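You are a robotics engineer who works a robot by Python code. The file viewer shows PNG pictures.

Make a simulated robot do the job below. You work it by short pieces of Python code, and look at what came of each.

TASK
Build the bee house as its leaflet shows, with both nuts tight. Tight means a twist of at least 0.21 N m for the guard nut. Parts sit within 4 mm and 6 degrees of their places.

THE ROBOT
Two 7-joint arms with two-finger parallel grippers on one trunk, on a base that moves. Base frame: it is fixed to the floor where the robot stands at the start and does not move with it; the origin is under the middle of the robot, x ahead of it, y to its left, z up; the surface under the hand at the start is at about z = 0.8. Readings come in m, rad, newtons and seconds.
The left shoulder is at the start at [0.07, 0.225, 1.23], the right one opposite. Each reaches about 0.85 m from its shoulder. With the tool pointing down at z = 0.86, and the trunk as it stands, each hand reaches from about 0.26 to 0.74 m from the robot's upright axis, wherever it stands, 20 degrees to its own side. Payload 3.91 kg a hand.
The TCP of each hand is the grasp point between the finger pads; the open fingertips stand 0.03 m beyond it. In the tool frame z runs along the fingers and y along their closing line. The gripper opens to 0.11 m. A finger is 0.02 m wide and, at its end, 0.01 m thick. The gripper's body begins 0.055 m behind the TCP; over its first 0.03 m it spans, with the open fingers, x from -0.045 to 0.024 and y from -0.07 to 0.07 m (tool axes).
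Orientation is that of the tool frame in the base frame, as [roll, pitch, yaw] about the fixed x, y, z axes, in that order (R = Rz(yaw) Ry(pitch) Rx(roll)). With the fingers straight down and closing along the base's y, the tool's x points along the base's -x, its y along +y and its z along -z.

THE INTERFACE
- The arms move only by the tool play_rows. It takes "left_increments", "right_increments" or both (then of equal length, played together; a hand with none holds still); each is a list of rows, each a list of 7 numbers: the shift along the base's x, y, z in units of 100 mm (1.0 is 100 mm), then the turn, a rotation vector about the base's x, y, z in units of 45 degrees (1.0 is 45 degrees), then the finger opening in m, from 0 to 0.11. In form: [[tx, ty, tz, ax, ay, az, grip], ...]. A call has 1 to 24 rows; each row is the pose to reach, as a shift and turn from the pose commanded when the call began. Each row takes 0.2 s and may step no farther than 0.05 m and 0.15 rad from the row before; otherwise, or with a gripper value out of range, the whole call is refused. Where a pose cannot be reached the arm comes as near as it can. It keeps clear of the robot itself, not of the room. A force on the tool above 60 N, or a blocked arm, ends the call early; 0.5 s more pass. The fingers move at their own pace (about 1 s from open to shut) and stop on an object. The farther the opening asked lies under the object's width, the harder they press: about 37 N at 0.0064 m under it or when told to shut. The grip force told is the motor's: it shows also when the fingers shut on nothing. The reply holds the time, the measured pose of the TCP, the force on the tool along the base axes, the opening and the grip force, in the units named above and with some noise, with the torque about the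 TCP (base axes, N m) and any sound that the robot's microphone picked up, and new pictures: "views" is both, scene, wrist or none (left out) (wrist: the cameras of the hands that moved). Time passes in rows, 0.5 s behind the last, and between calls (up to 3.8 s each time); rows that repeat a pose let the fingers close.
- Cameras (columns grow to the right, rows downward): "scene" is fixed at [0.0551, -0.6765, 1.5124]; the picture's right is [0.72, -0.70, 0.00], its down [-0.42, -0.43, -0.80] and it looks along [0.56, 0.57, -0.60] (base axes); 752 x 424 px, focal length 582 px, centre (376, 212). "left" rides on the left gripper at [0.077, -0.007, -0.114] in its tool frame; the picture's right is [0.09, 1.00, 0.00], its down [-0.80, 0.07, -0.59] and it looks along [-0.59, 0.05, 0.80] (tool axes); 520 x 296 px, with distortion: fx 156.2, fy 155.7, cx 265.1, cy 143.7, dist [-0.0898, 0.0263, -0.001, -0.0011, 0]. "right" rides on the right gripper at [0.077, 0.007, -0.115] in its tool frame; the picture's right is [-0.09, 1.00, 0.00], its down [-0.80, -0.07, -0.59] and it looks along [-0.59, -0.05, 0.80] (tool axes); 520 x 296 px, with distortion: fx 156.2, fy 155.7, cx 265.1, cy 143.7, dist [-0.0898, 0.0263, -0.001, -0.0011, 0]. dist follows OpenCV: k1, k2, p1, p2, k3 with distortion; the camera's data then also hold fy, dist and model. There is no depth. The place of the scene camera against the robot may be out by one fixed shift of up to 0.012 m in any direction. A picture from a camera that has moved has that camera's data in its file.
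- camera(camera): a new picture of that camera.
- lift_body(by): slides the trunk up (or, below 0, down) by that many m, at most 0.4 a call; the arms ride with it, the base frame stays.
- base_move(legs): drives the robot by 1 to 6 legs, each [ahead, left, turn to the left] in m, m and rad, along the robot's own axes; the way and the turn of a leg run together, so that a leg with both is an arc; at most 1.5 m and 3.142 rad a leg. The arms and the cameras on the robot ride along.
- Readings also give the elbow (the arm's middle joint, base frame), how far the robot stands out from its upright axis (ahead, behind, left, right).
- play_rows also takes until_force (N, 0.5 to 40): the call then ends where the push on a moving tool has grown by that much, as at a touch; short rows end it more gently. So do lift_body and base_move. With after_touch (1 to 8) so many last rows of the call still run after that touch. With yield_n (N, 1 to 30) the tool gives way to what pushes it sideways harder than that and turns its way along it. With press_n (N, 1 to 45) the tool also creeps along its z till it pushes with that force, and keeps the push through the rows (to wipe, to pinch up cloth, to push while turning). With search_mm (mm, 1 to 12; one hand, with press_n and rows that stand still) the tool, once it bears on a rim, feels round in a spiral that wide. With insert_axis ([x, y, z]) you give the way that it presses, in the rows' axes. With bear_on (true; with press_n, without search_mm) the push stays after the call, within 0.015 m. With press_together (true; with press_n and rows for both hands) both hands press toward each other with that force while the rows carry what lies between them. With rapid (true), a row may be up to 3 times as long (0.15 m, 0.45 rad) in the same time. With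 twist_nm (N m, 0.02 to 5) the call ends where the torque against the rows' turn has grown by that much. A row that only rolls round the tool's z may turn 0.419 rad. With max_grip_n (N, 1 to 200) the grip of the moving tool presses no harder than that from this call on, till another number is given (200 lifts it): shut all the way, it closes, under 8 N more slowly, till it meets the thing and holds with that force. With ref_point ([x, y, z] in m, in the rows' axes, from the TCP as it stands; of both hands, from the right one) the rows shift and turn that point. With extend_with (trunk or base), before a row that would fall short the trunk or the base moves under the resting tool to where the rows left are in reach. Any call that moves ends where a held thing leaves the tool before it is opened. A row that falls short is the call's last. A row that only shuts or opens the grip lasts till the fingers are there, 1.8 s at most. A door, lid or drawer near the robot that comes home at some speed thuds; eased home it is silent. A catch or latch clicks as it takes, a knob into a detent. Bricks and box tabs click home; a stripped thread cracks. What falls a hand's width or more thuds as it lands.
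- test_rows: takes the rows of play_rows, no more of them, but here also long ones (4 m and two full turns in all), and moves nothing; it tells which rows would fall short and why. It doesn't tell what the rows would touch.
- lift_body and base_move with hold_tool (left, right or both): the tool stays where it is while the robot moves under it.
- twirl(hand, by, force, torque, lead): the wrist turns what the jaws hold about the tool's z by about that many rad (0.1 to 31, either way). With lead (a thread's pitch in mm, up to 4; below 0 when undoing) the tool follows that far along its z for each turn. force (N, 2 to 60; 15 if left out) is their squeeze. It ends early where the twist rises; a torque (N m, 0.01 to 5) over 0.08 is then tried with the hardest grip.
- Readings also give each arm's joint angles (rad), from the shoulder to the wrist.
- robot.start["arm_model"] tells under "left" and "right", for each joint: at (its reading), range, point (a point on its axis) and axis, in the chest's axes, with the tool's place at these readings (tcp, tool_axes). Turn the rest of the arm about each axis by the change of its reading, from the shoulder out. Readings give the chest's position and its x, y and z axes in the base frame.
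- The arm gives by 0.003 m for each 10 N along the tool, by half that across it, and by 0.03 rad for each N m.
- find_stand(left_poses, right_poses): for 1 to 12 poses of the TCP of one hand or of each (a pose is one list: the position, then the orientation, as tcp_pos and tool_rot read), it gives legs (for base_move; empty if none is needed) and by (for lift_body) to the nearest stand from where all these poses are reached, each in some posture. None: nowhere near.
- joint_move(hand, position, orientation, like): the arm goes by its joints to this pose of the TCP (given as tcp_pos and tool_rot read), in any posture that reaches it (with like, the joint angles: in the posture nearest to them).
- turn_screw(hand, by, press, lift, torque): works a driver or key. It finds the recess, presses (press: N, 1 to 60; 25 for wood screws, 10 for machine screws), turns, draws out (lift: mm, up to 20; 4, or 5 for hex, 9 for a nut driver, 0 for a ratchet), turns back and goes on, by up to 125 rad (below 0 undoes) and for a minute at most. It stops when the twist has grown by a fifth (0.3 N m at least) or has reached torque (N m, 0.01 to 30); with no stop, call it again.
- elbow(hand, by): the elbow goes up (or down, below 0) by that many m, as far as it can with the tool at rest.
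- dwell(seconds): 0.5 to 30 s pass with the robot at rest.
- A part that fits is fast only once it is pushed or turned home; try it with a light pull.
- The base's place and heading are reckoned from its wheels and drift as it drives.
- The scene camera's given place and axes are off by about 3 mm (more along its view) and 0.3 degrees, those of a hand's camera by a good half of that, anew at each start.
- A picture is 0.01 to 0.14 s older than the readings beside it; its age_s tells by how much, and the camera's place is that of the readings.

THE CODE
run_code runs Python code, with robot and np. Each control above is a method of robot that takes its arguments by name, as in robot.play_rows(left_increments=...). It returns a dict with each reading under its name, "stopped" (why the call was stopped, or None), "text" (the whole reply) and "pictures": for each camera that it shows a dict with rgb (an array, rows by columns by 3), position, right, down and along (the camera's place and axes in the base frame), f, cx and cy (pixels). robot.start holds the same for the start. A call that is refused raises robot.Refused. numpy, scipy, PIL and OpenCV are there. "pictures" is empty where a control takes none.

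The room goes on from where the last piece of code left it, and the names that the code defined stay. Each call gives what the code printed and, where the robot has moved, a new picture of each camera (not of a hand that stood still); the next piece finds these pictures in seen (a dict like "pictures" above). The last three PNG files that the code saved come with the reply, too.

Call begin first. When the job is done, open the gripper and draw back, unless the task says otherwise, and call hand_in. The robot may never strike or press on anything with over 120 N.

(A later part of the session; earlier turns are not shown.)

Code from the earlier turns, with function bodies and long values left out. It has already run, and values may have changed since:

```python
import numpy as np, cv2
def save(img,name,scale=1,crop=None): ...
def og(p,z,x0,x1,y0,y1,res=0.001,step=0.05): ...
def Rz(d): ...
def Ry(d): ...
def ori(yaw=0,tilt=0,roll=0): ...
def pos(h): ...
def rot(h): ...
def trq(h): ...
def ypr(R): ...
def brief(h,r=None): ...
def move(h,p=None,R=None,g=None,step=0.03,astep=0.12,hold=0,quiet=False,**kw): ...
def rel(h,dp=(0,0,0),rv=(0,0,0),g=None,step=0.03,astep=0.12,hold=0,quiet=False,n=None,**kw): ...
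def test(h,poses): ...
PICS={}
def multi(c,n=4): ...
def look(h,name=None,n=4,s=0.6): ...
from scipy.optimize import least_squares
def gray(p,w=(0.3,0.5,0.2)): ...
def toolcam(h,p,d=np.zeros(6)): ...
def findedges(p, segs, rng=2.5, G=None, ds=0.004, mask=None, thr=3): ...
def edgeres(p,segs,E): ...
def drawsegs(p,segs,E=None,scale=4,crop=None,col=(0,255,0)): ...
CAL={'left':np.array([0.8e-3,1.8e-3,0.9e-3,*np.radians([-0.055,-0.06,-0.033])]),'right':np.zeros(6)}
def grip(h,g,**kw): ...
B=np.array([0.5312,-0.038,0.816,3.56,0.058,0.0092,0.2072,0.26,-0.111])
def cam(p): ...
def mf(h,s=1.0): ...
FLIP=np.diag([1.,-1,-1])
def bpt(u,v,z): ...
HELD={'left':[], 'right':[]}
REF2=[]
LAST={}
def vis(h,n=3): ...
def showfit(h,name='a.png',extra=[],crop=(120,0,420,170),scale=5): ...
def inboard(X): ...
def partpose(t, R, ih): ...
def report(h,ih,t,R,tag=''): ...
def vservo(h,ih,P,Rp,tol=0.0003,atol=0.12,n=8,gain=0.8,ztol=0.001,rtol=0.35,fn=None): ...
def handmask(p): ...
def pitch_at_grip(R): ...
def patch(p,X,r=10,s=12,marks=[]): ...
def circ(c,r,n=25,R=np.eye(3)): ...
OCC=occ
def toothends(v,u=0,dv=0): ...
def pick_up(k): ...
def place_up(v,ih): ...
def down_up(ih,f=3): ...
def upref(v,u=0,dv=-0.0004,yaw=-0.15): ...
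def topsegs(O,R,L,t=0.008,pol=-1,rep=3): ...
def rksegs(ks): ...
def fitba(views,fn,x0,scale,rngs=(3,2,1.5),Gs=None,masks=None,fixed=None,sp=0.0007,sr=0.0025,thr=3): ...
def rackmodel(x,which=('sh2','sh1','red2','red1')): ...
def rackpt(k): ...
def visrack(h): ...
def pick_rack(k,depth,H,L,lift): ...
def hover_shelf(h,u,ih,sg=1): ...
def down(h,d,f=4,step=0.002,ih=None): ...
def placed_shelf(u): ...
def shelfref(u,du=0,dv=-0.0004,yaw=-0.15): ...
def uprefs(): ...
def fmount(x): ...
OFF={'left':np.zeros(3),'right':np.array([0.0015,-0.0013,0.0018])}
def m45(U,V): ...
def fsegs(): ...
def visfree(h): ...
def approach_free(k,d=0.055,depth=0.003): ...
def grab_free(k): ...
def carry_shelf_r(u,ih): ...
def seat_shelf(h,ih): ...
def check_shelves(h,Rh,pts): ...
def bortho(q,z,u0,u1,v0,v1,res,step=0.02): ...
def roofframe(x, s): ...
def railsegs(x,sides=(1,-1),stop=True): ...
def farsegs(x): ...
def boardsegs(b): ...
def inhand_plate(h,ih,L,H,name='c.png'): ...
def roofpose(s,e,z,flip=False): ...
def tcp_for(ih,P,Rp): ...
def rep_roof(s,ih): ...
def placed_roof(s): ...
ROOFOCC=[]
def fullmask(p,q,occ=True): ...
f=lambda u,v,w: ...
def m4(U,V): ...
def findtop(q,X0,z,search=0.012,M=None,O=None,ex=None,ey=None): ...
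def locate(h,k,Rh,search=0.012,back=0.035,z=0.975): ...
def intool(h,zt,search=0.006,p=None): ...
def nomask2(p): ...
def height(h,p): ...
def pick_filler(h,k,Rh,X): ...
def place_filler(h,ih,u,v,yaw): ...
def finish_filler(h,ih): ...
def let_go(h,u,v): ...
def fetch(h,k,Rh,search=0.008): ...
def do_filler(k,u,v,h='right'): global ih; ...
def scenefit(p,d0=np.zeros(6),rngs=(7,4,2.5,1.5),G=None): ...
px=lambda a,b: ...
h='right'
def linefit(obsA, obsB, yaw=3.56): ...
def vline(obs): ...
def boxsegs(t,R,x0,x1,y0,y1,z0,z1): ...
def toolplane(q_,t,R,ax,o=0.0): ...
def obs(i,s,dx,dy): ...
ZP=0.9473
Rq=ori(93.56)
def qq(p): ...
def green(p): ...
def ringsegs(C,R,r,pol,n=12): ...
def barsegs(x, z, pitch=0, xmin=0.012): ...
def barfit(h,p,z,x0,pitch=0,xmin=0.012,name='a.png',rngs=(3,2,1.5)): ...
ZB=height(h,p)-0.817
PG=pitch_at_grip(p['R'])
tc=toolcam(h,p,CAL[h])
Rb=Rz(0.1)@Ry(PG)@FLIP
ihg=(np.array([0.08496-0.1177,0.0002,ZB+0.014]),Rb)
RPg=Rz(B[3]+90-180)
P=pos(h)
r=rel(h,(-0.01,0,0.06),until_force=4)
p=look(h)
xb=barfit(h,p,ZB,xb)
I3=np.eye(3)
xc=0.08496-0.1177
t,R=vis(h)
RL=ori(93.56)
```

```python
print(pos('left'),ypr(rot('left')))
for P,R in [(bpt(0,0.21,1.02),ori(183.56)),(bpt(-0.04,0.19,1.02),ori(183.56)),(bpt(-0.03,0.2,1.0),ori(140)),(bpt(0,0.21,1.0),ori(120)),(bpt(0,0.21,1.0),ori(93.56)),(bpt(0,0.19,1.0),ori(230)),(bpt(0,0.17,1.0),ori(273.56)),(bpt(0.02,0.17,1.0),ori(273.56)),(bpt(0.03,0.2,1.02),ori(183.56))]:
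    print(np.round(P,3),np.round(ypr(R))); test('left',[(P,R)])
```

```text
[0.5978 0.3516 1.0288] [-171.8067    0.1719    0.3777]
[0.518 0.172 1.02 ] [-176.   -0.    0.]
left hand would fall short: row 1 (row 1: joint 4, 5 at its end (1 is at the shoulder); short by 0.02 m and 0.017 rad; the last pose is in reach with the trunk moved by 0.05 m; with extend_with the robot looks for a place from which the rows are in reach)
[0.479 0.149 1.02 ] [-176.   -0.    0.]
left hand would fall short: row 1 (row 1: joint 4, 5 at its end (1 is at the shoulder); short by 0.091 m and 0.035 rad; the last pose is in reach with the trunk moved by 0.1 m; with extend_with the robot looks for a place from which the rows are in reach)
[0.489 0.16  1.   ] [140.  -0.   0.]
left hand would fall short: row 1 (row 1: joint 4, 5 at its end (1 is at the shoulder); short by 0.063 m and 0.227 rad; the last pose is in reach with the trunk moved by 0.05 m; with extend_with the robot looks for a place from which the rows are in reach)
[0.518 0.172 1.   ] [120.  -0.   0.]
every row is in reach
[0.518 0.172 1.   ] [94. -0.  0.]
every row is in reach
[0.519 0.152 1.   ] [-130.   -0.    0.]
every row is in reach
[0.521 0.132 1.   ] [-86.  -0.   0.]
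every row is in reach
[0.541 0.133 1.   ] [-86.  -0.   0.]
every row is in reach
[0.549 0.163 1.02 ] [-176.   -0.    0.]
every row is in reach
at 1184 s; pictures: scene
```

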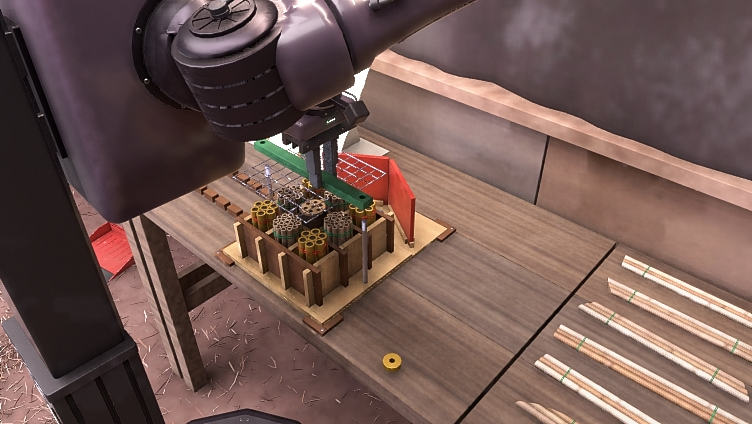

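```python
L='left'
path=[((0.58,0.31,0.99),ori(150)),((0.55,0.27,0.97),ori(110)),(bpt(0,0.24,0.965),RL),(bpt(0,0.198,0.965),RL)]
r=test(L,path)
if 'every row' in r['text']:
    for P,R in path: 
        r=move(L,P,R,g=0.11)
    pl=look(L); ql=cam(pl)
    save(drawsegs(ql,boardsegs(B)+REF2,None,3),'a.png')
```

```text
every row is in reach
left t 1185.6 p [0.5786 0.3105 0.99  ] ytr [149.75   0.06  -0.26] F [-0.2 -0.3  1. ] T [-0.01 -0.01  0.02] w 0.1101 gf 0.2 stop None
  >> left joints allow a turn about the tool's z of: [1.571, -4.363]
left t 1187.1 p [0.5488 0.2683 0.9704] ytr [110.39   0.06   0.15] F [-1.  -0.2 -0.6] T [-0.02  0.    0.01] w 0.1101 gf 0.1 stop None
  >> left joints allow a turn about the tool's z of: [1.047, -4.887]
left t 1188.7 p [0.5193 0.2033 0.9663] ytr [93.6  -0.17  0.03] F [ 0.7  0.3 -0.4] T [-0.01 -0.03  0.  ] w 0.1101 gf 0.0 stop None
  >> left joints allow a turn about the tool's z of: [1.047, -4.887]
left t 1189.7 p [0.5176 0.1606 0.9643] ytr [93.6  -0.29  0.03] F [-0.7 -0.6  0. ] T [ 0.   -0.01  0.  ] w 0.1101 gf 0.1 stop None
  >> left joints allow a turn about the tool's z of: [1.396, -4.712]
at 1190 s; pictures: scene, left, a.png
```

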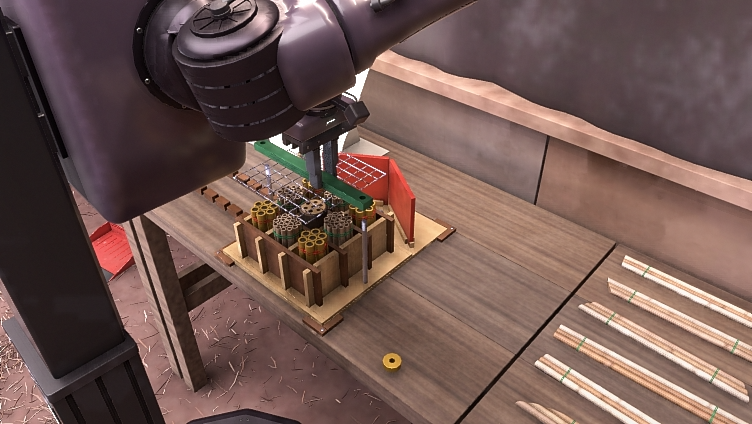

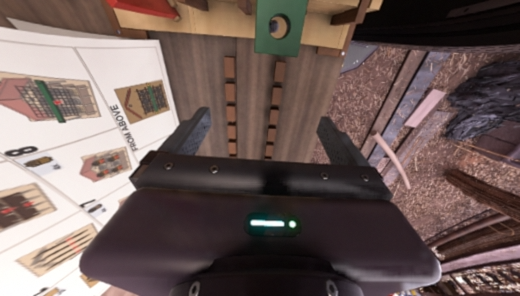

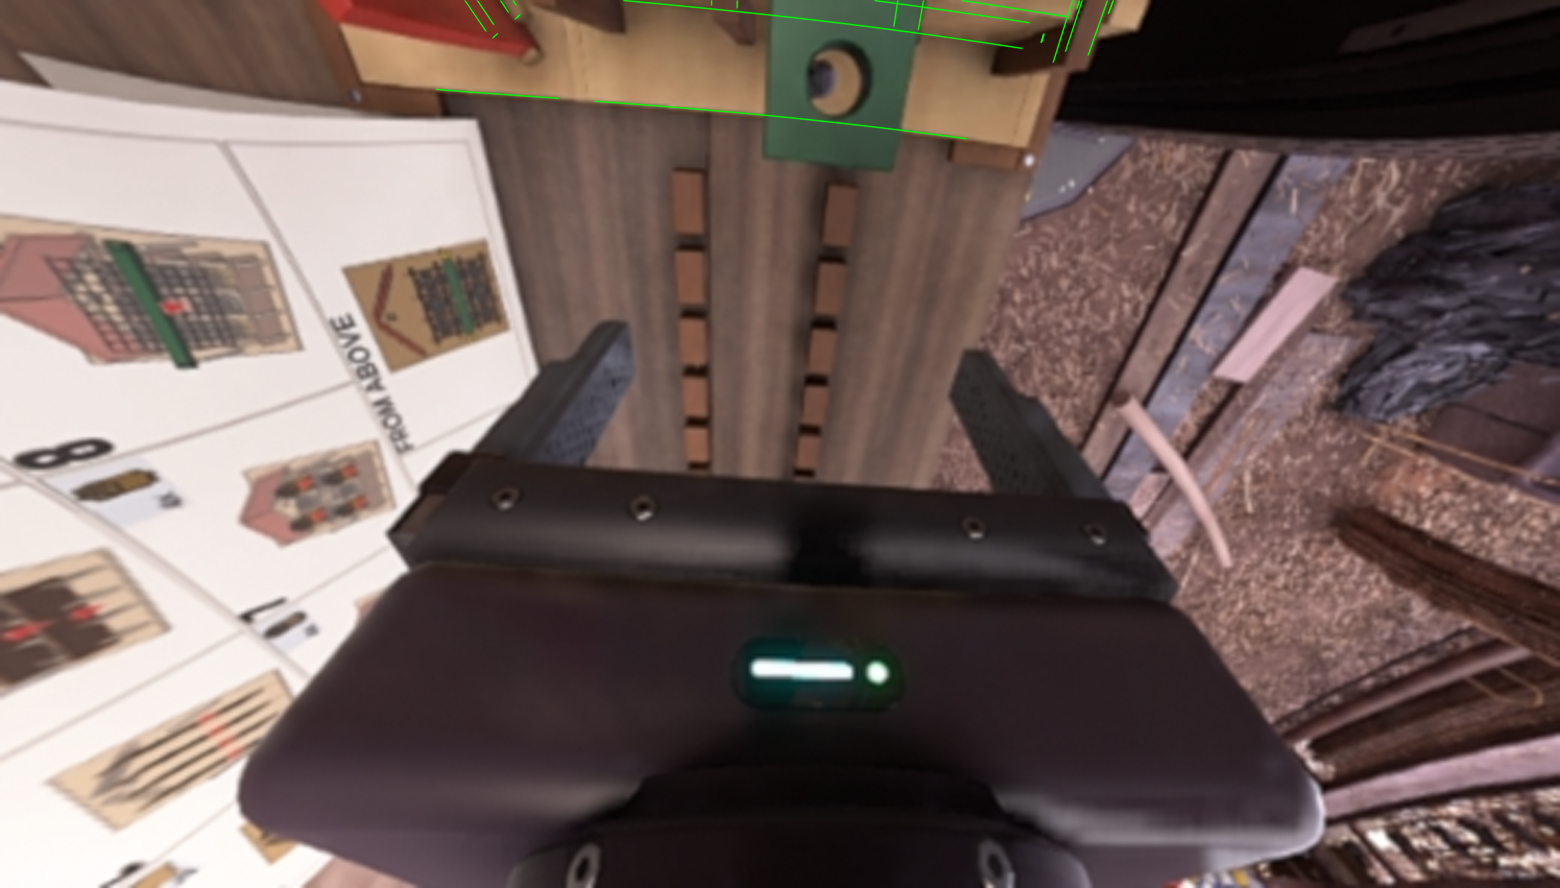

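```python
print(inboard(ql['position']))
c=inboard(ql['position']); rel(L,Rz(B[3])@np.array([-c[0],0.1177-c[1],0]),quiet=True)
vservo(h,ihg,bpt(0,0,0.960),RPg,tol=0.0008,atol=0.15,n=3,ztol=0.002,rtol=0.3)
t,R=vservo(h,ihg,bpt(0,0,0.952),RPg,tol=0.0003,atol=0.08,n=6,gain=0.7,ztol=0.001,rtol=0.3)
def holeviews(t,R,name='a.png'):
    Pg,Rg_=partpose(t,R,ihg); pl=look(L); ql=cam(pl); qr=LAST[h]['q']; ims=[]
    for q,s in((ql,1),(qr,-1)):
        X=bpt(0,s*0.1177,ZP); Hb=Pg+Rg_@np.array([-s*0.1177,0,0]) if (Rg_[:,0]@Rz(B[3])[:,1])<0 else Pg+Rg_@np.array([s*0.1177,0,0])
        print(s,'hole uvz',np.round(inboard(Hb)*1e3,2),'cam',np.round(inboard(q['position'])*1e3,1))
        ims.append(np.vstack([patch(q,X,18,13,[]),patch(q,X,18,13,[circ(X,0.0035),circ(Hb,0.005),circ(Hb+[0,0,0.014],0.005)])]))
    save(np.hstack(ims),name); return pl
pl=holeviews(t,R)
```

```text
[0.0047 0.1237 1.0793]
  err [  1.56  -1.08 -18.19] [-0.44 -0.1   0.24]
  err [ 0.05 -0.14  0.74] [ 0.07  0.17 -0.26]
  err [ 0.4  -0.11  0.44] [ 0.05  0.19 -0.27]
  err [-0.32 -0.08 -1.08] [0.07 0.2  0.22]
  err [-0.19 -0.22 -8.55] [0.13 0.19 0.23]
  err [-0.6   0.48 -1.18] [-0.24 -0.29  0.21]
  err [-0.51 -0.39 -0.04] [-0.12 -0.4  -0.27]
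  err [ 0.2  -0.87  1.05] [ 0.42 -0.07 -0.3 ]
  err [ 0.06 -0.23  0.26] [0.1  0.2  0.23]
  err [-0.25 -0.22 -0.2 ] [0.09 0.22 0.22]
  err [ 0.17 -0.15 -0.27] [-0.21 -0.13  0.21]
1 hole uvz [  0.26 117.86 952.71] cam [   0.7  117.2 1080.6]
-1 hole uvz [  -0.59 -117.54  951.83] cam [  -9.8 -107.7 1096.4]
at 1202 s; pictures: scene, right, left, a.png
```

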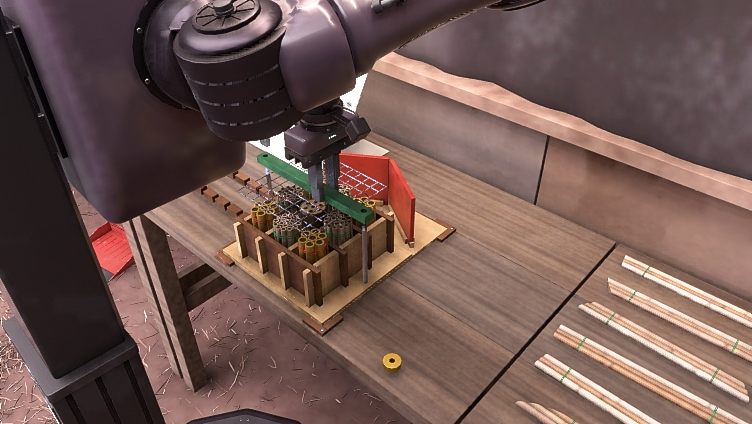

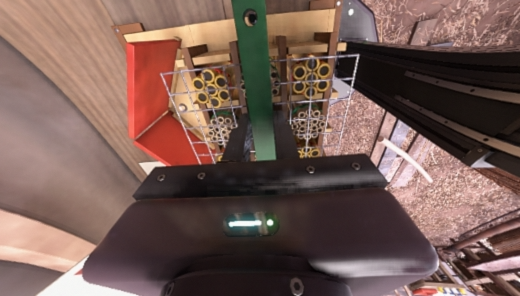

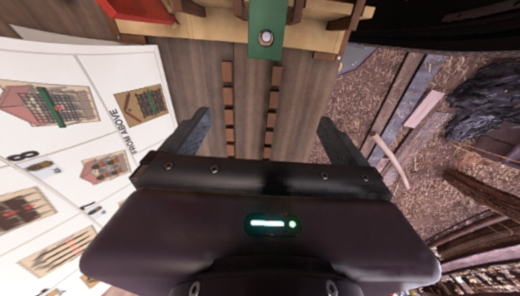

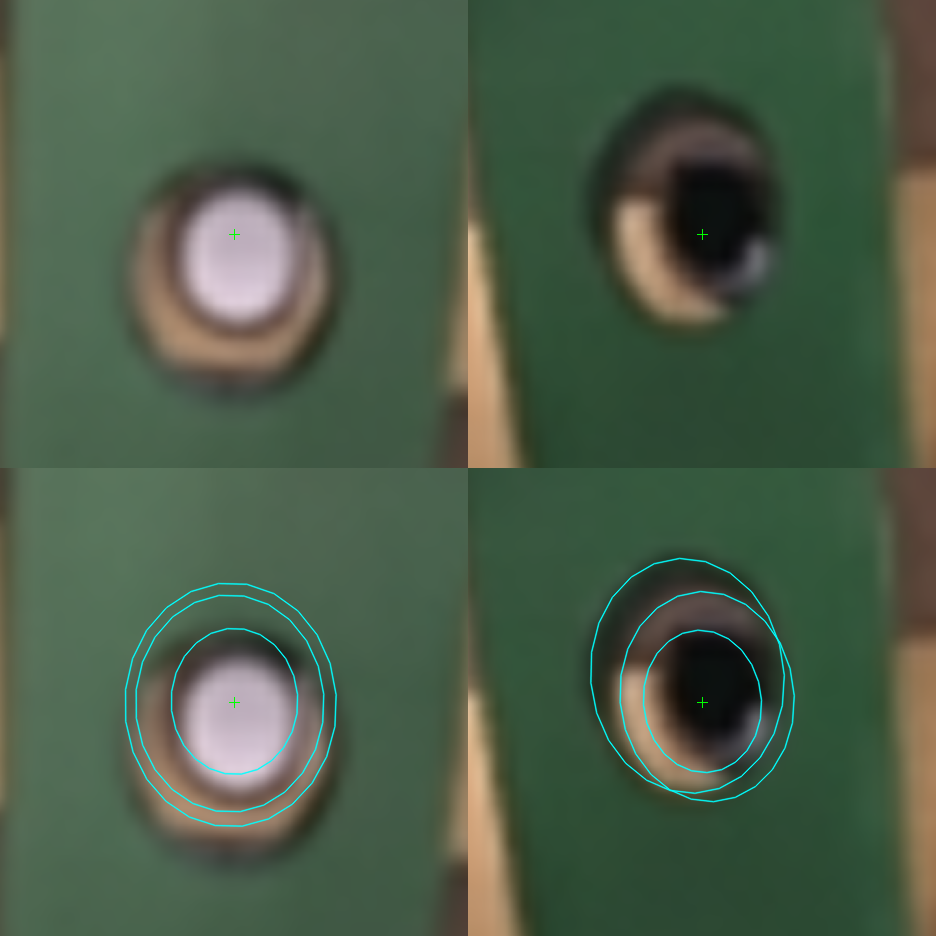

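```python
rel(h,Rz(B[3])@np.array([-0.0003,-0.0008,-0.002]),quiet=True)
t,R=vis(h); report(h,ihg,t,R); pl=holeviews(t,R,'b.png')
print(mf(h),trq(h))
s=down(h,0.010,f=3,step=0.001)
t,R=vis(h); report(h,ihg,t,R); pl=holeviews(t,R)
```

```text
part uvz [  0.36  -1.04 950.42] rot [-90.24   0.15  -0.15]
1 hole uvz [  0.85 116.66 950.74] cam [   0.7  117.2 1080.6]
-1 hole uvz [  -0.13 -118.74  950.1 ] cam [  -9.3 -108.8 1094.6]
[-0.05  0.   -0.83] [-0.02  0.02  0.  ]
free [ 0.13  0.04 -0.65] [-0.02  0.02  0.03]
 part uvz [ -0.31  -1.62 940.1 ] rot [-90.22   0.17  -0.05]
1 hole uvz [  0.14 116.08 940.44] cam [   0.7  117.2 1080.6]
-1 hole uvz [  -0.75 -119.32  939.76] cam [ -10.1 -109.4 1084.3]
at 1209 s; pictures: scene, right, b.png, a.png
```

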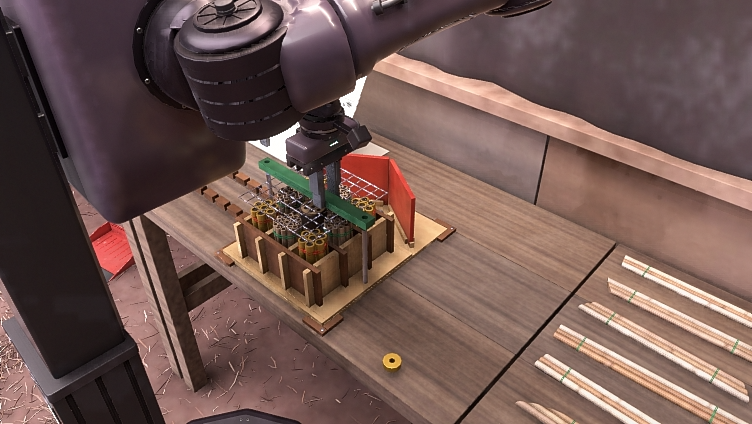

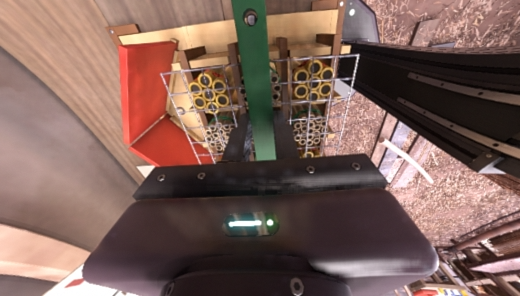

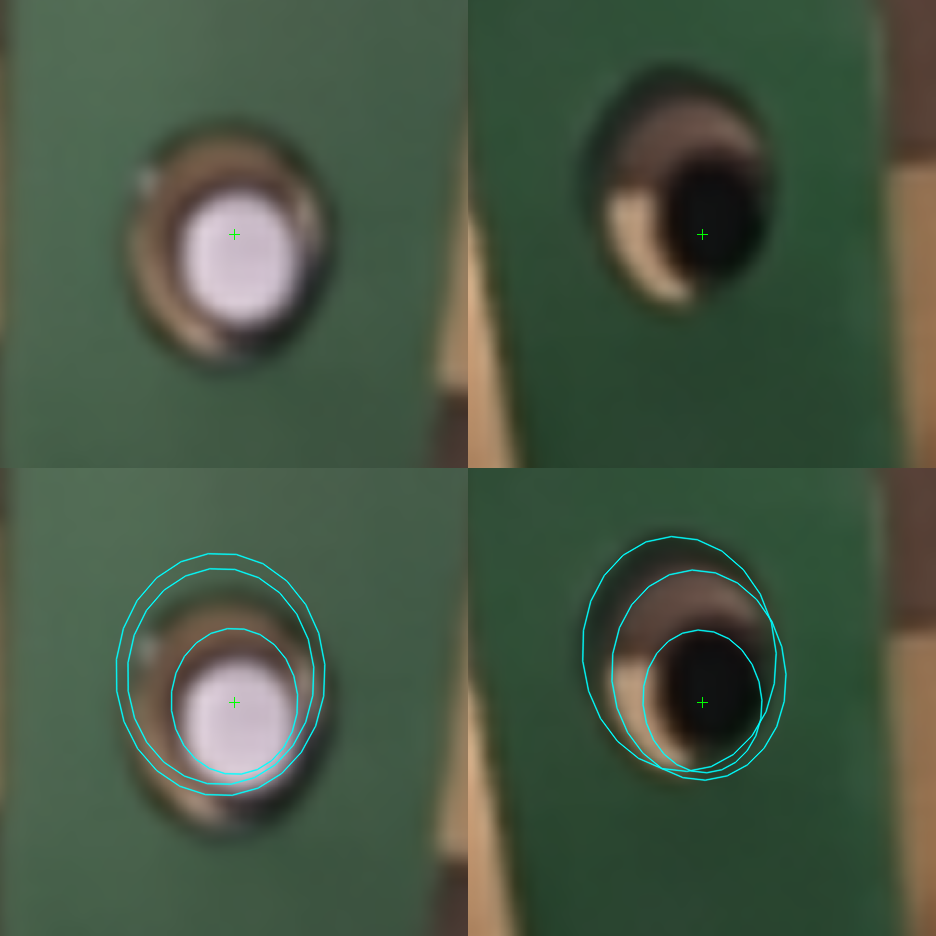

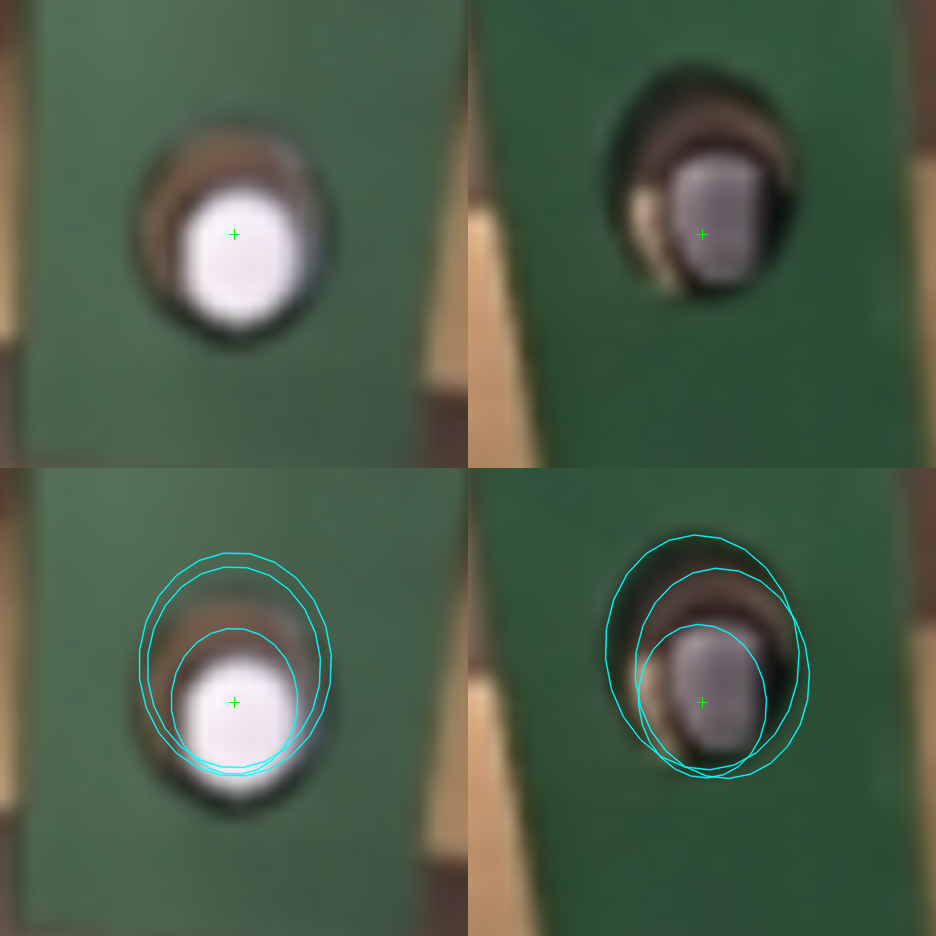

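```python
r=rel(h,Rz(B[3])@np.array([0,0.0008,-0.004]),n=4,until_force=3,quiet=True); print(r['stopped'])
s=down(h,0.024,f=4,step=0.001)
t,R=vis(h); report(h,ihg,t,R); pl=holeviews(t,R)
sc=multi('scene',3); save(sc['rgb'],'b.png',7,(230,130,420,300))
```

```text
None
stopped [ 0.   -0.19 -0.85] [-0.01  0.    0.02]
 part uvz [ -0.12  -0.18 918.51] rot [-90.17   0.26  -0.07]
1 hole uvz [  0.24 117.52 919.05] cam [   0.7  117.2 1080.6]
-1 hole uvz [  -0.47 -117.88  917.98] cam [  -9.8 -108.2 1062.5]
at 1217 s; pictures: scene, right, a.png, b.png
```

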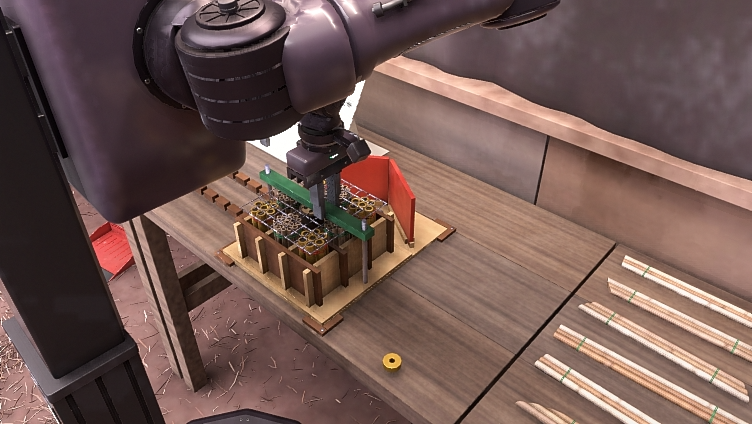

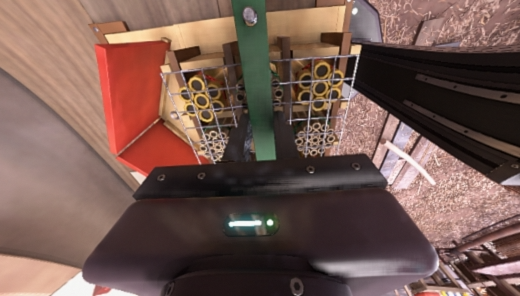

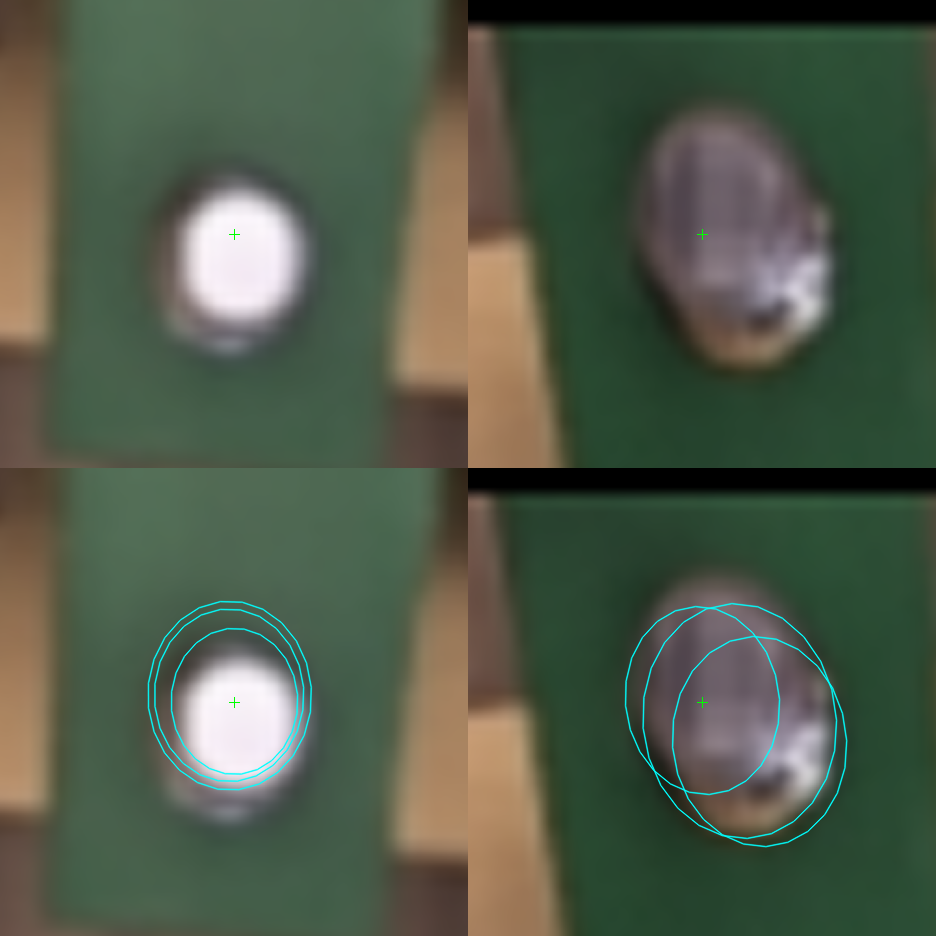

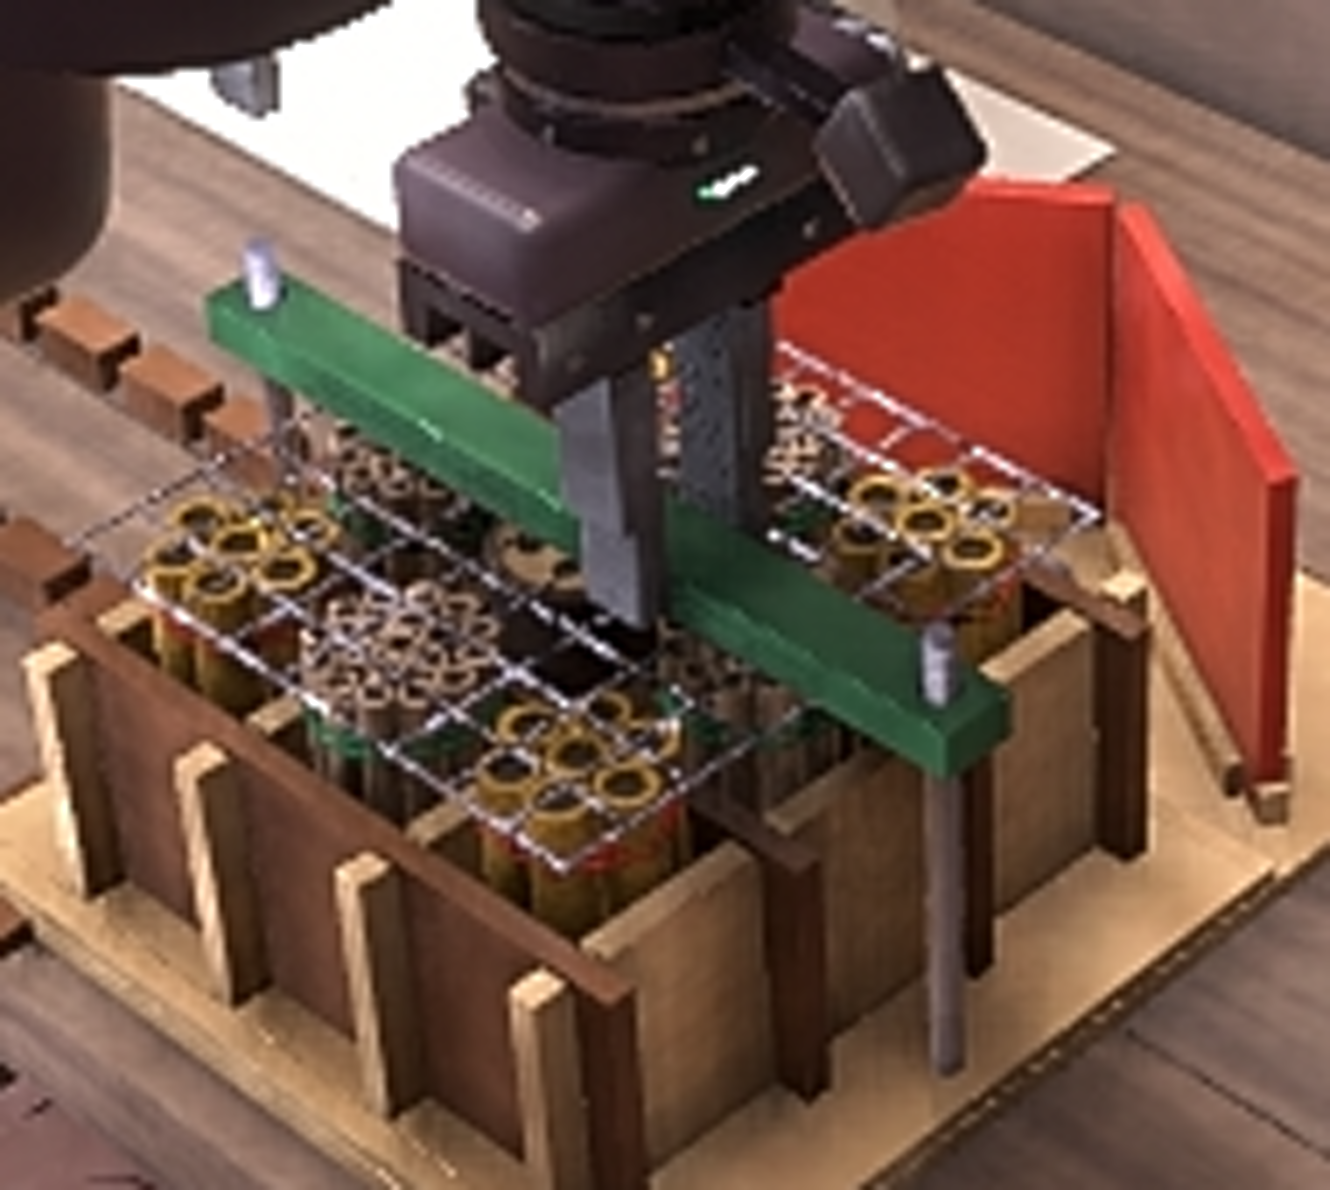

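```python
rel(h,(0,0,-0.0008),quiet=True); print(mf(h),trq(h))
t,R=vis(h); report(h,ihg,t,R)
grip(h,0.036); print(mf(h)); HELD[h]=[]
r=rel(h,(0,0,0.05),until_force=4)
GZ=0.9175
GB=[(bpt(0,0,GZ+0.007),Rz(B[3]+90),(0.13,0.0125,0.008))]
for k in np.arange(-4.5,5):
    GB.append((bpt(0.0193*k,0,GZ-0.001),Rz(B[3]+90),(0.087,0.0012,0.001)))
    GB.append((bpt(0,0.0193*k,GZ-0.001),Rz(B[3]),(0.087,0.0012,0.001)))
OCC+=GB; ROOFOCC+=GB
t,R=vis(h); showfit(h,crop=(100,0,420,170),extra=topsegs(bpt(0,0,GZ+0.014),Rz(B[3]+90),0.258,0.022))
sc=multi('scene',3); sc['cam']='scene'; save(drawsegs(cam(sc),topsegs(bpt(0,0,GZ+0.014),Rz(B[3]+90),0.258,0.022),None,7,(230,130,420,300)),'b.png')
```

```text
[-0.08  0.32  1.33] [-0.02 -0.02 -0.01]
 part uvz [ -0.25  -0.   918.21] rot [-90.18   0.2   -0.05]
[ 0.33 -0.06 -0.15]
right t 1223.3 p [ 0.5333 -0.0691  0.9989] ytr [93.83 -0.17  0.15] F [-0.2  0.1  0.2] T [ 0.01  0.   -0.02] w 0.036 gf 0.1 stop None
  >> right joints allow a turn about the tool's z of: [1.222, -5.061]
at 1224 s; pictures: scene, right, a.png, b.png
```

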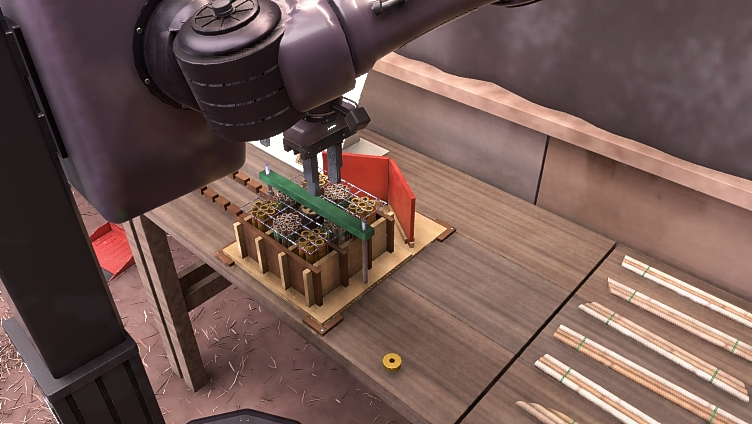

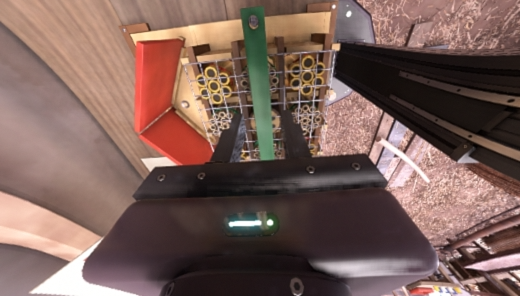

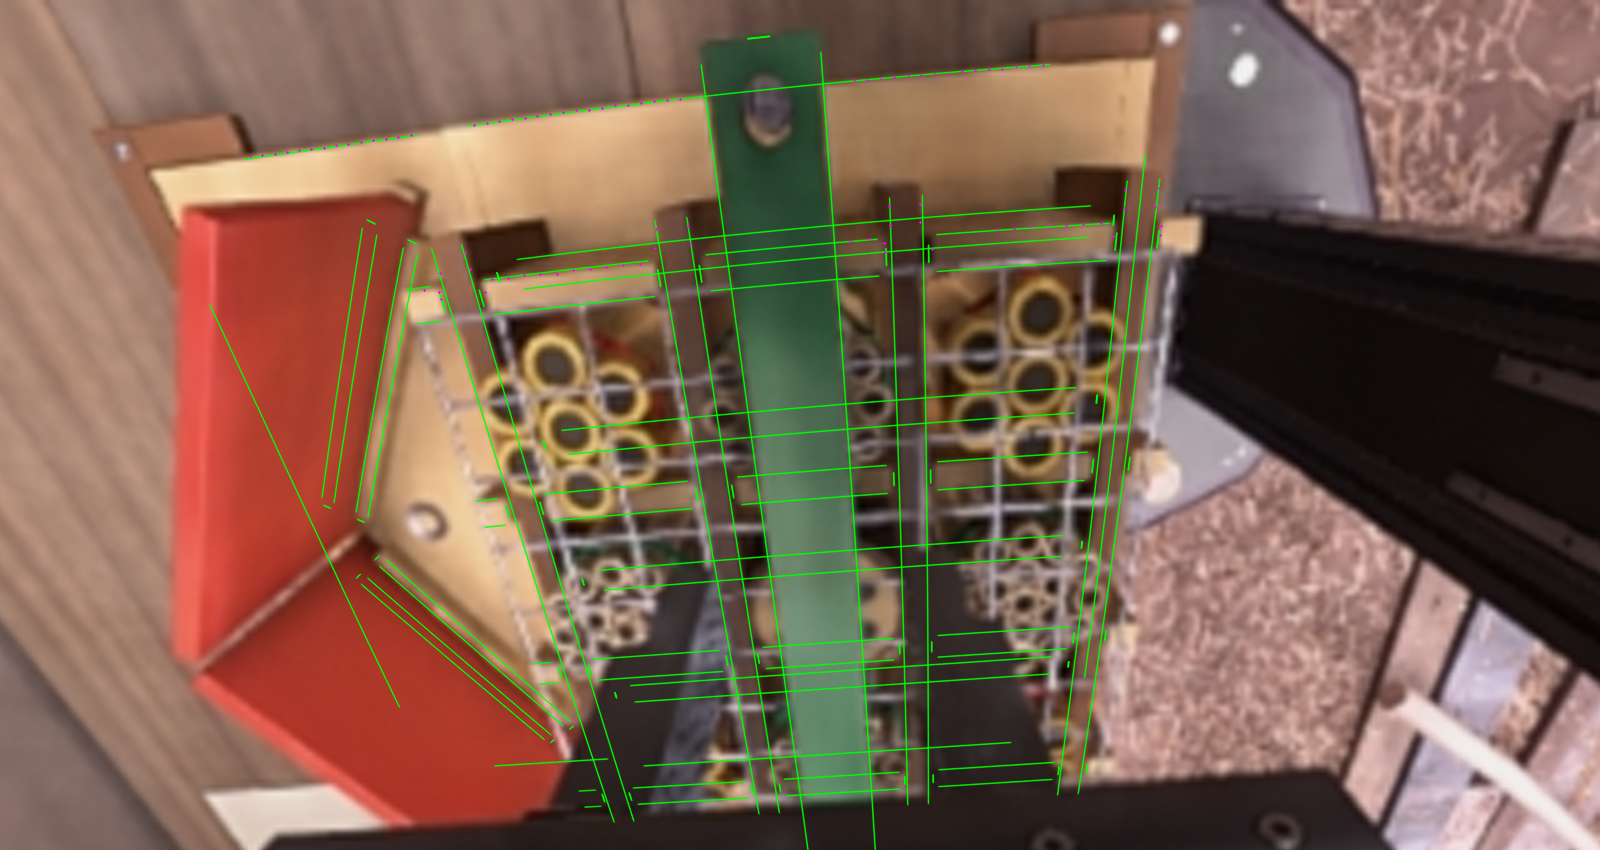

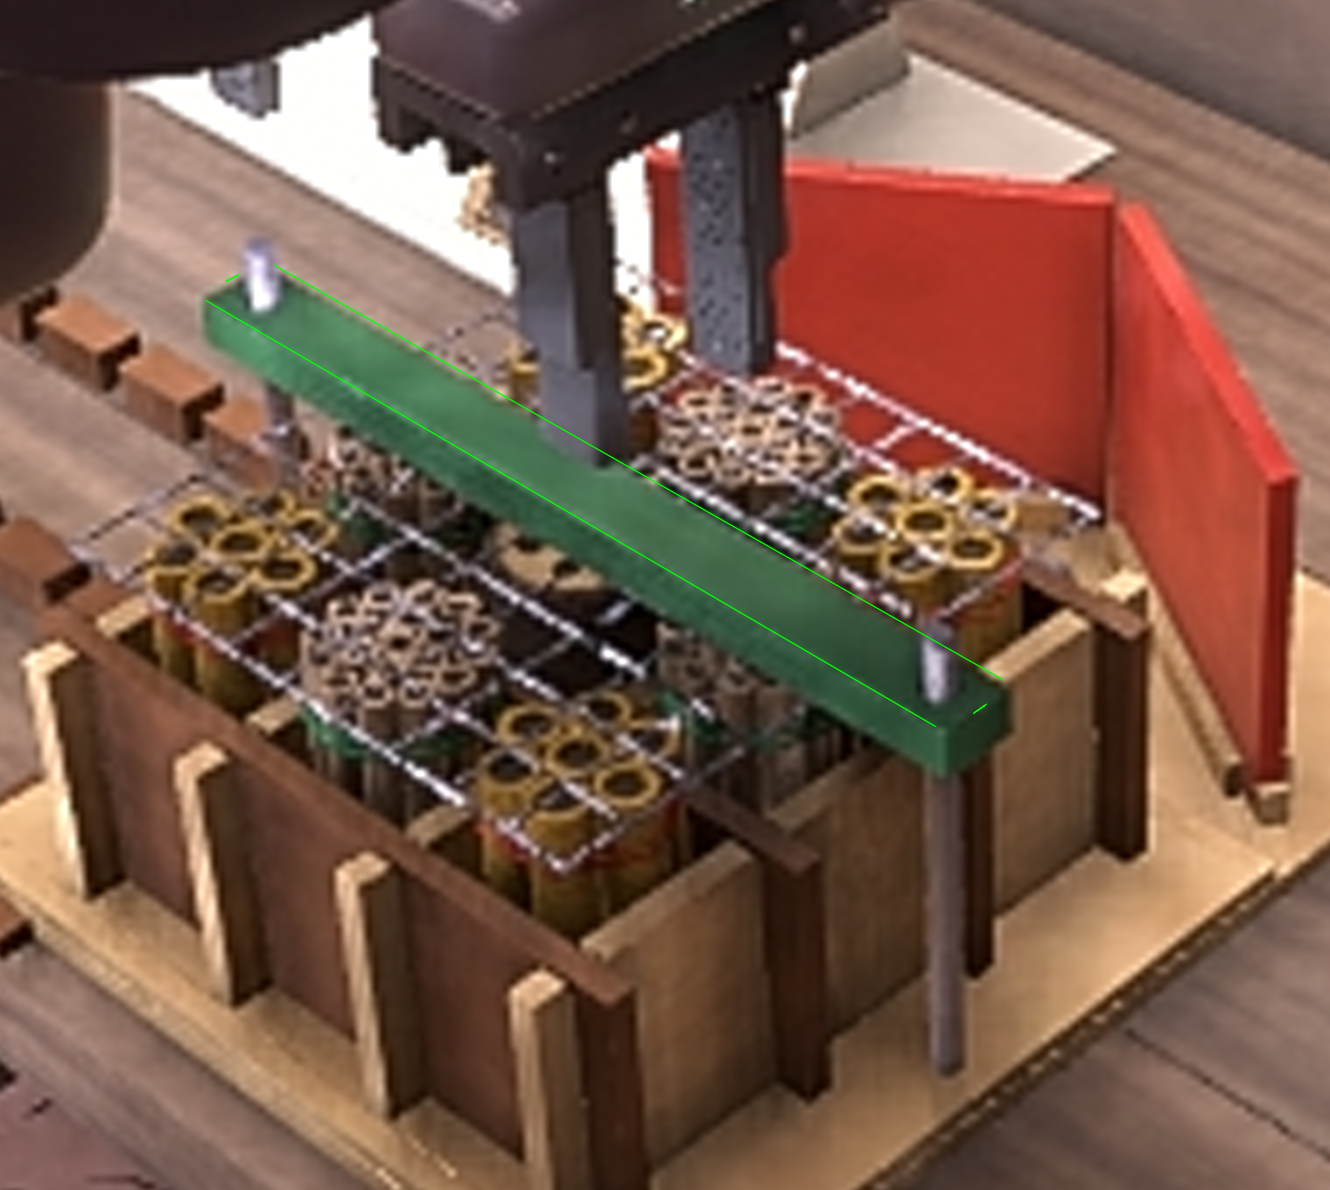

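```python
move(L,(0.55,0.27,0.98),ori(120),quiet=True); move(L,(0.58,0.33,1.0),ori(170),quiet=True)
Rn=ori(183.56); NUT1=np.array([0.4543,-0.3025,0.8145])
path=[((0.54,-0.2,1.01),ori(140)),((0.50,-0.30,0.97),Rn),(NUT1+[0,0,0.06],Rn),(NUT1+[0,0,0.02],Rn)]
r=test(h,path)
if 'every row' in r['text']:
    for P,R in path[:2]: move(h,P,R,g=0.05,quiet=True)
    NV=[]
    for d in[(0.02,-0.03,0.08),(-0.0,0.03,0.06),(0,0,0.055)]:
        move(h,NUT1+d-OFF[h],Rn); NV.append(look(h))
    save(np.hstack([og(qq(p),0.8145,NUT1[0]-0.025,NUT1[0]+0.025,NUT1[1]-0.025,NUT1[1]+0.025,0.0001,0.01) for p in NV]),'a.png')
```

```text
every row is in reach
right t 1234.1 p [ 0.4768 -0.331   0.894 ] ytr [-176.16   -0.      0.09] F [ 0.5  0.  -0.2] T [ 0.01  0.   -0.01] w 0.0499 gf 0.0 stop None
  >> right joints allow a turn about the tool's z of: [3.84, -2.094]
right t 1236.4 p [ 0.4546 -0.2729  0.8713] ytr [-176.85   -0.29   -0.15] F [-0.1 -0.7 -0.6] T [-0.01 -0.04 -0.04] w 0.0499 gf 0.1 stop None
  >> right joints allow a turn about the tool's z of: [3.665, -2.443]
right t 1239.9 p [ 0.4553 -0.302   0.868 ] ytr [-176.28   -0.06    0.03] F [ 0.3 -0.5  0.6] T [0.   0.   0.01] w 0.0499 gf 0.1 stop None
  >> right joints allow a turn about the tool's z of: [3.84, -2.094]
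at 1240 s; pictures: scene, right, left, a.png
```

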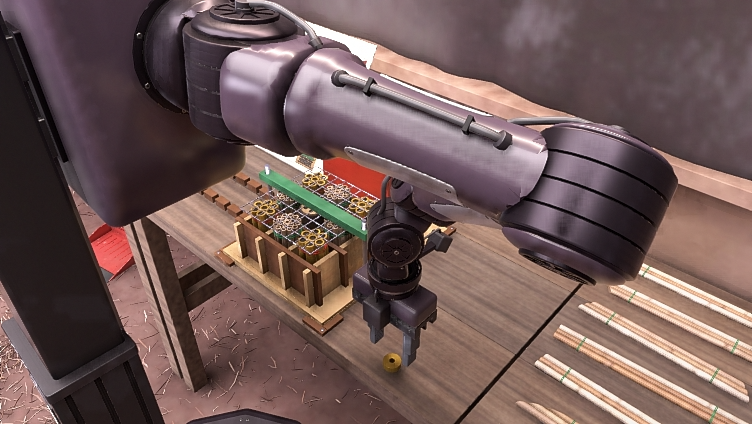

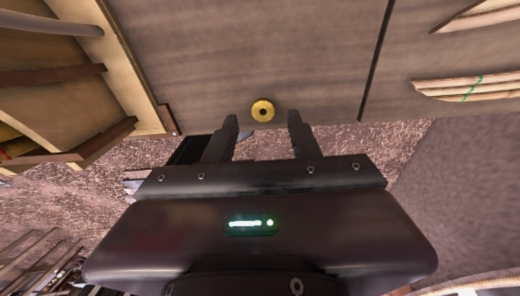

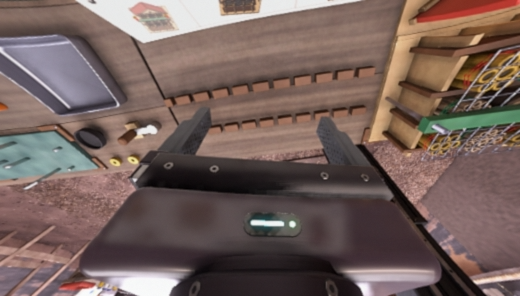

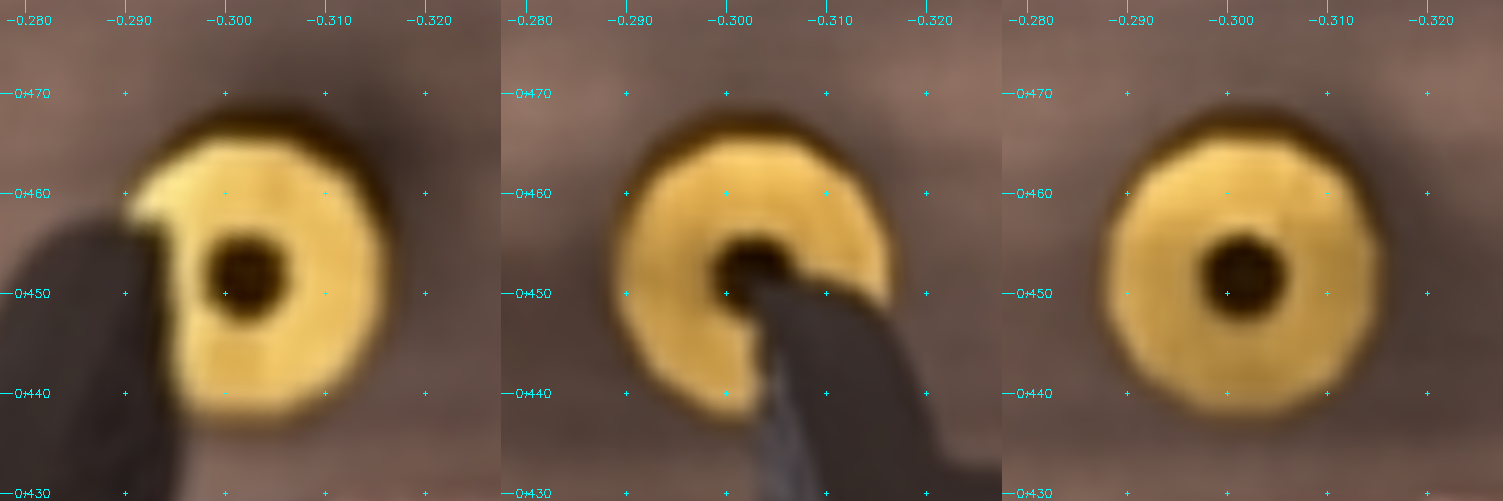

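```python
def nutsegs(x,z,th=None):
    # x=[x,y,phi,R(flats),r]
    C=np.array([x[0],x[1],z]); S=[]
    for k in range(12):
        a=np.radians(x[2]+30*k); N=np.array([np.cos(a),np.sin(a),0]); T=np.array([-N[1],N[0],0]); l=x[3]*0.2
        S.append((C+x[3]*N-l*T,C+x[3]*N+l*T,N,-1))
    S+=ringsegs(C,np.eye(3),x[4],1)
    return S
def nutfit(h,p,z,x0,name='a.png',rngs=(4,2.5,1.5),M=None,crop=(225,75,305,165)):
    tc=toolcam(h,p,CAL[h]); G=gray(p,(0.45,0.55,0.0)); x=np.array(x0,float); M=handmask(p) if M is None else M; x00=x.copy()
    for rg in rngs:
        E=findedges(tc,nutsegs(x,z),rg,G=G,mask=M,ds=0.001,thr=6)
        x=least_squares(lambda x:np.r_[edgeres(tc,nutsegs(x,z),E),0.02*(x[2]-x00[2])],x,loss='soft_l1',f_scale=0.3,x_scale=[1e-3,1e-3,3,1e-3,1e-3]).x
    r=edgeres(tc,nutsegs(x,z),E)
    print('nut',np.round(x[:2]*1e3,2),'z',round(z*1e3,1),'phi',round(x[2],1),'D',round(x[3]*2e3,2),'d',round(x[4]*2e3,2),len(E),round(np.median(np.abs(r)),2))
    if name: save(drawsegs(tc,nutsegs(x,z),E,10,crop),name)
    return x
p=NV[2]; z=height(h,p)-0.811; xn=nutfit(h,p,z,[-0.003,0,0,0.014,0.004])
R=rot(h); rel(h,R@np.array([xn[0],xn[1],0.025]),R@np.array([0,0,xn[2]]),g=0.042,until_force=3)
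p=look(h); z=height(h,p)-0.811; xn=nutfit(h,p,z,[0,0,0,0.014,0.004])
R=rot(h); rel(h,R@np.array([xn[0],xn[1],0.0]),quiet=True)
s=down(h,0.018,f=2.5,step=0.001); brief(h)
p=look(h); z=height(h,p)-0.811; xn=nutfit(h,p,z,[0,0,0,0.014,0.004]); PICS['nut_touch']=p
```

```text
nut [-3.36 -0.2 ] z 58.3 phi 5.1 D 27.22 d 8.36 84 0.09
right t 1242.0 p [ 0.4516 -0.3019  0.8431] ytr [178.8    0.11   0.09] F [ 0.4  0.  -0.5] T [ 0.01 -0.02  0.  ] w 0.0421 gf 0.1 stop None
  >> right joints allow a turn about the tool's z of: [3.84, -2.269]
nut [ 0.86 -1.01] z 33.0 phi -0.3 D 27.3 d 8.64 80 0.11
stopped [-0.58  0.23  0.82] [0.01 0.   0.03]
right t 1247.4 p [ 0.4526 -0.3004  0.8293] ytr [178.8    0.11   0.09] F [-0.5  0.2  1.5] T [0.01 0.   0.03] w 0.0421 gf 0.6 stop None
nut [-0.47  0.13] z 19.5 phi -0.3 D 27.24 d 8.64 84 0.19
at 1248 s; pictures: scene, right, a.png
```

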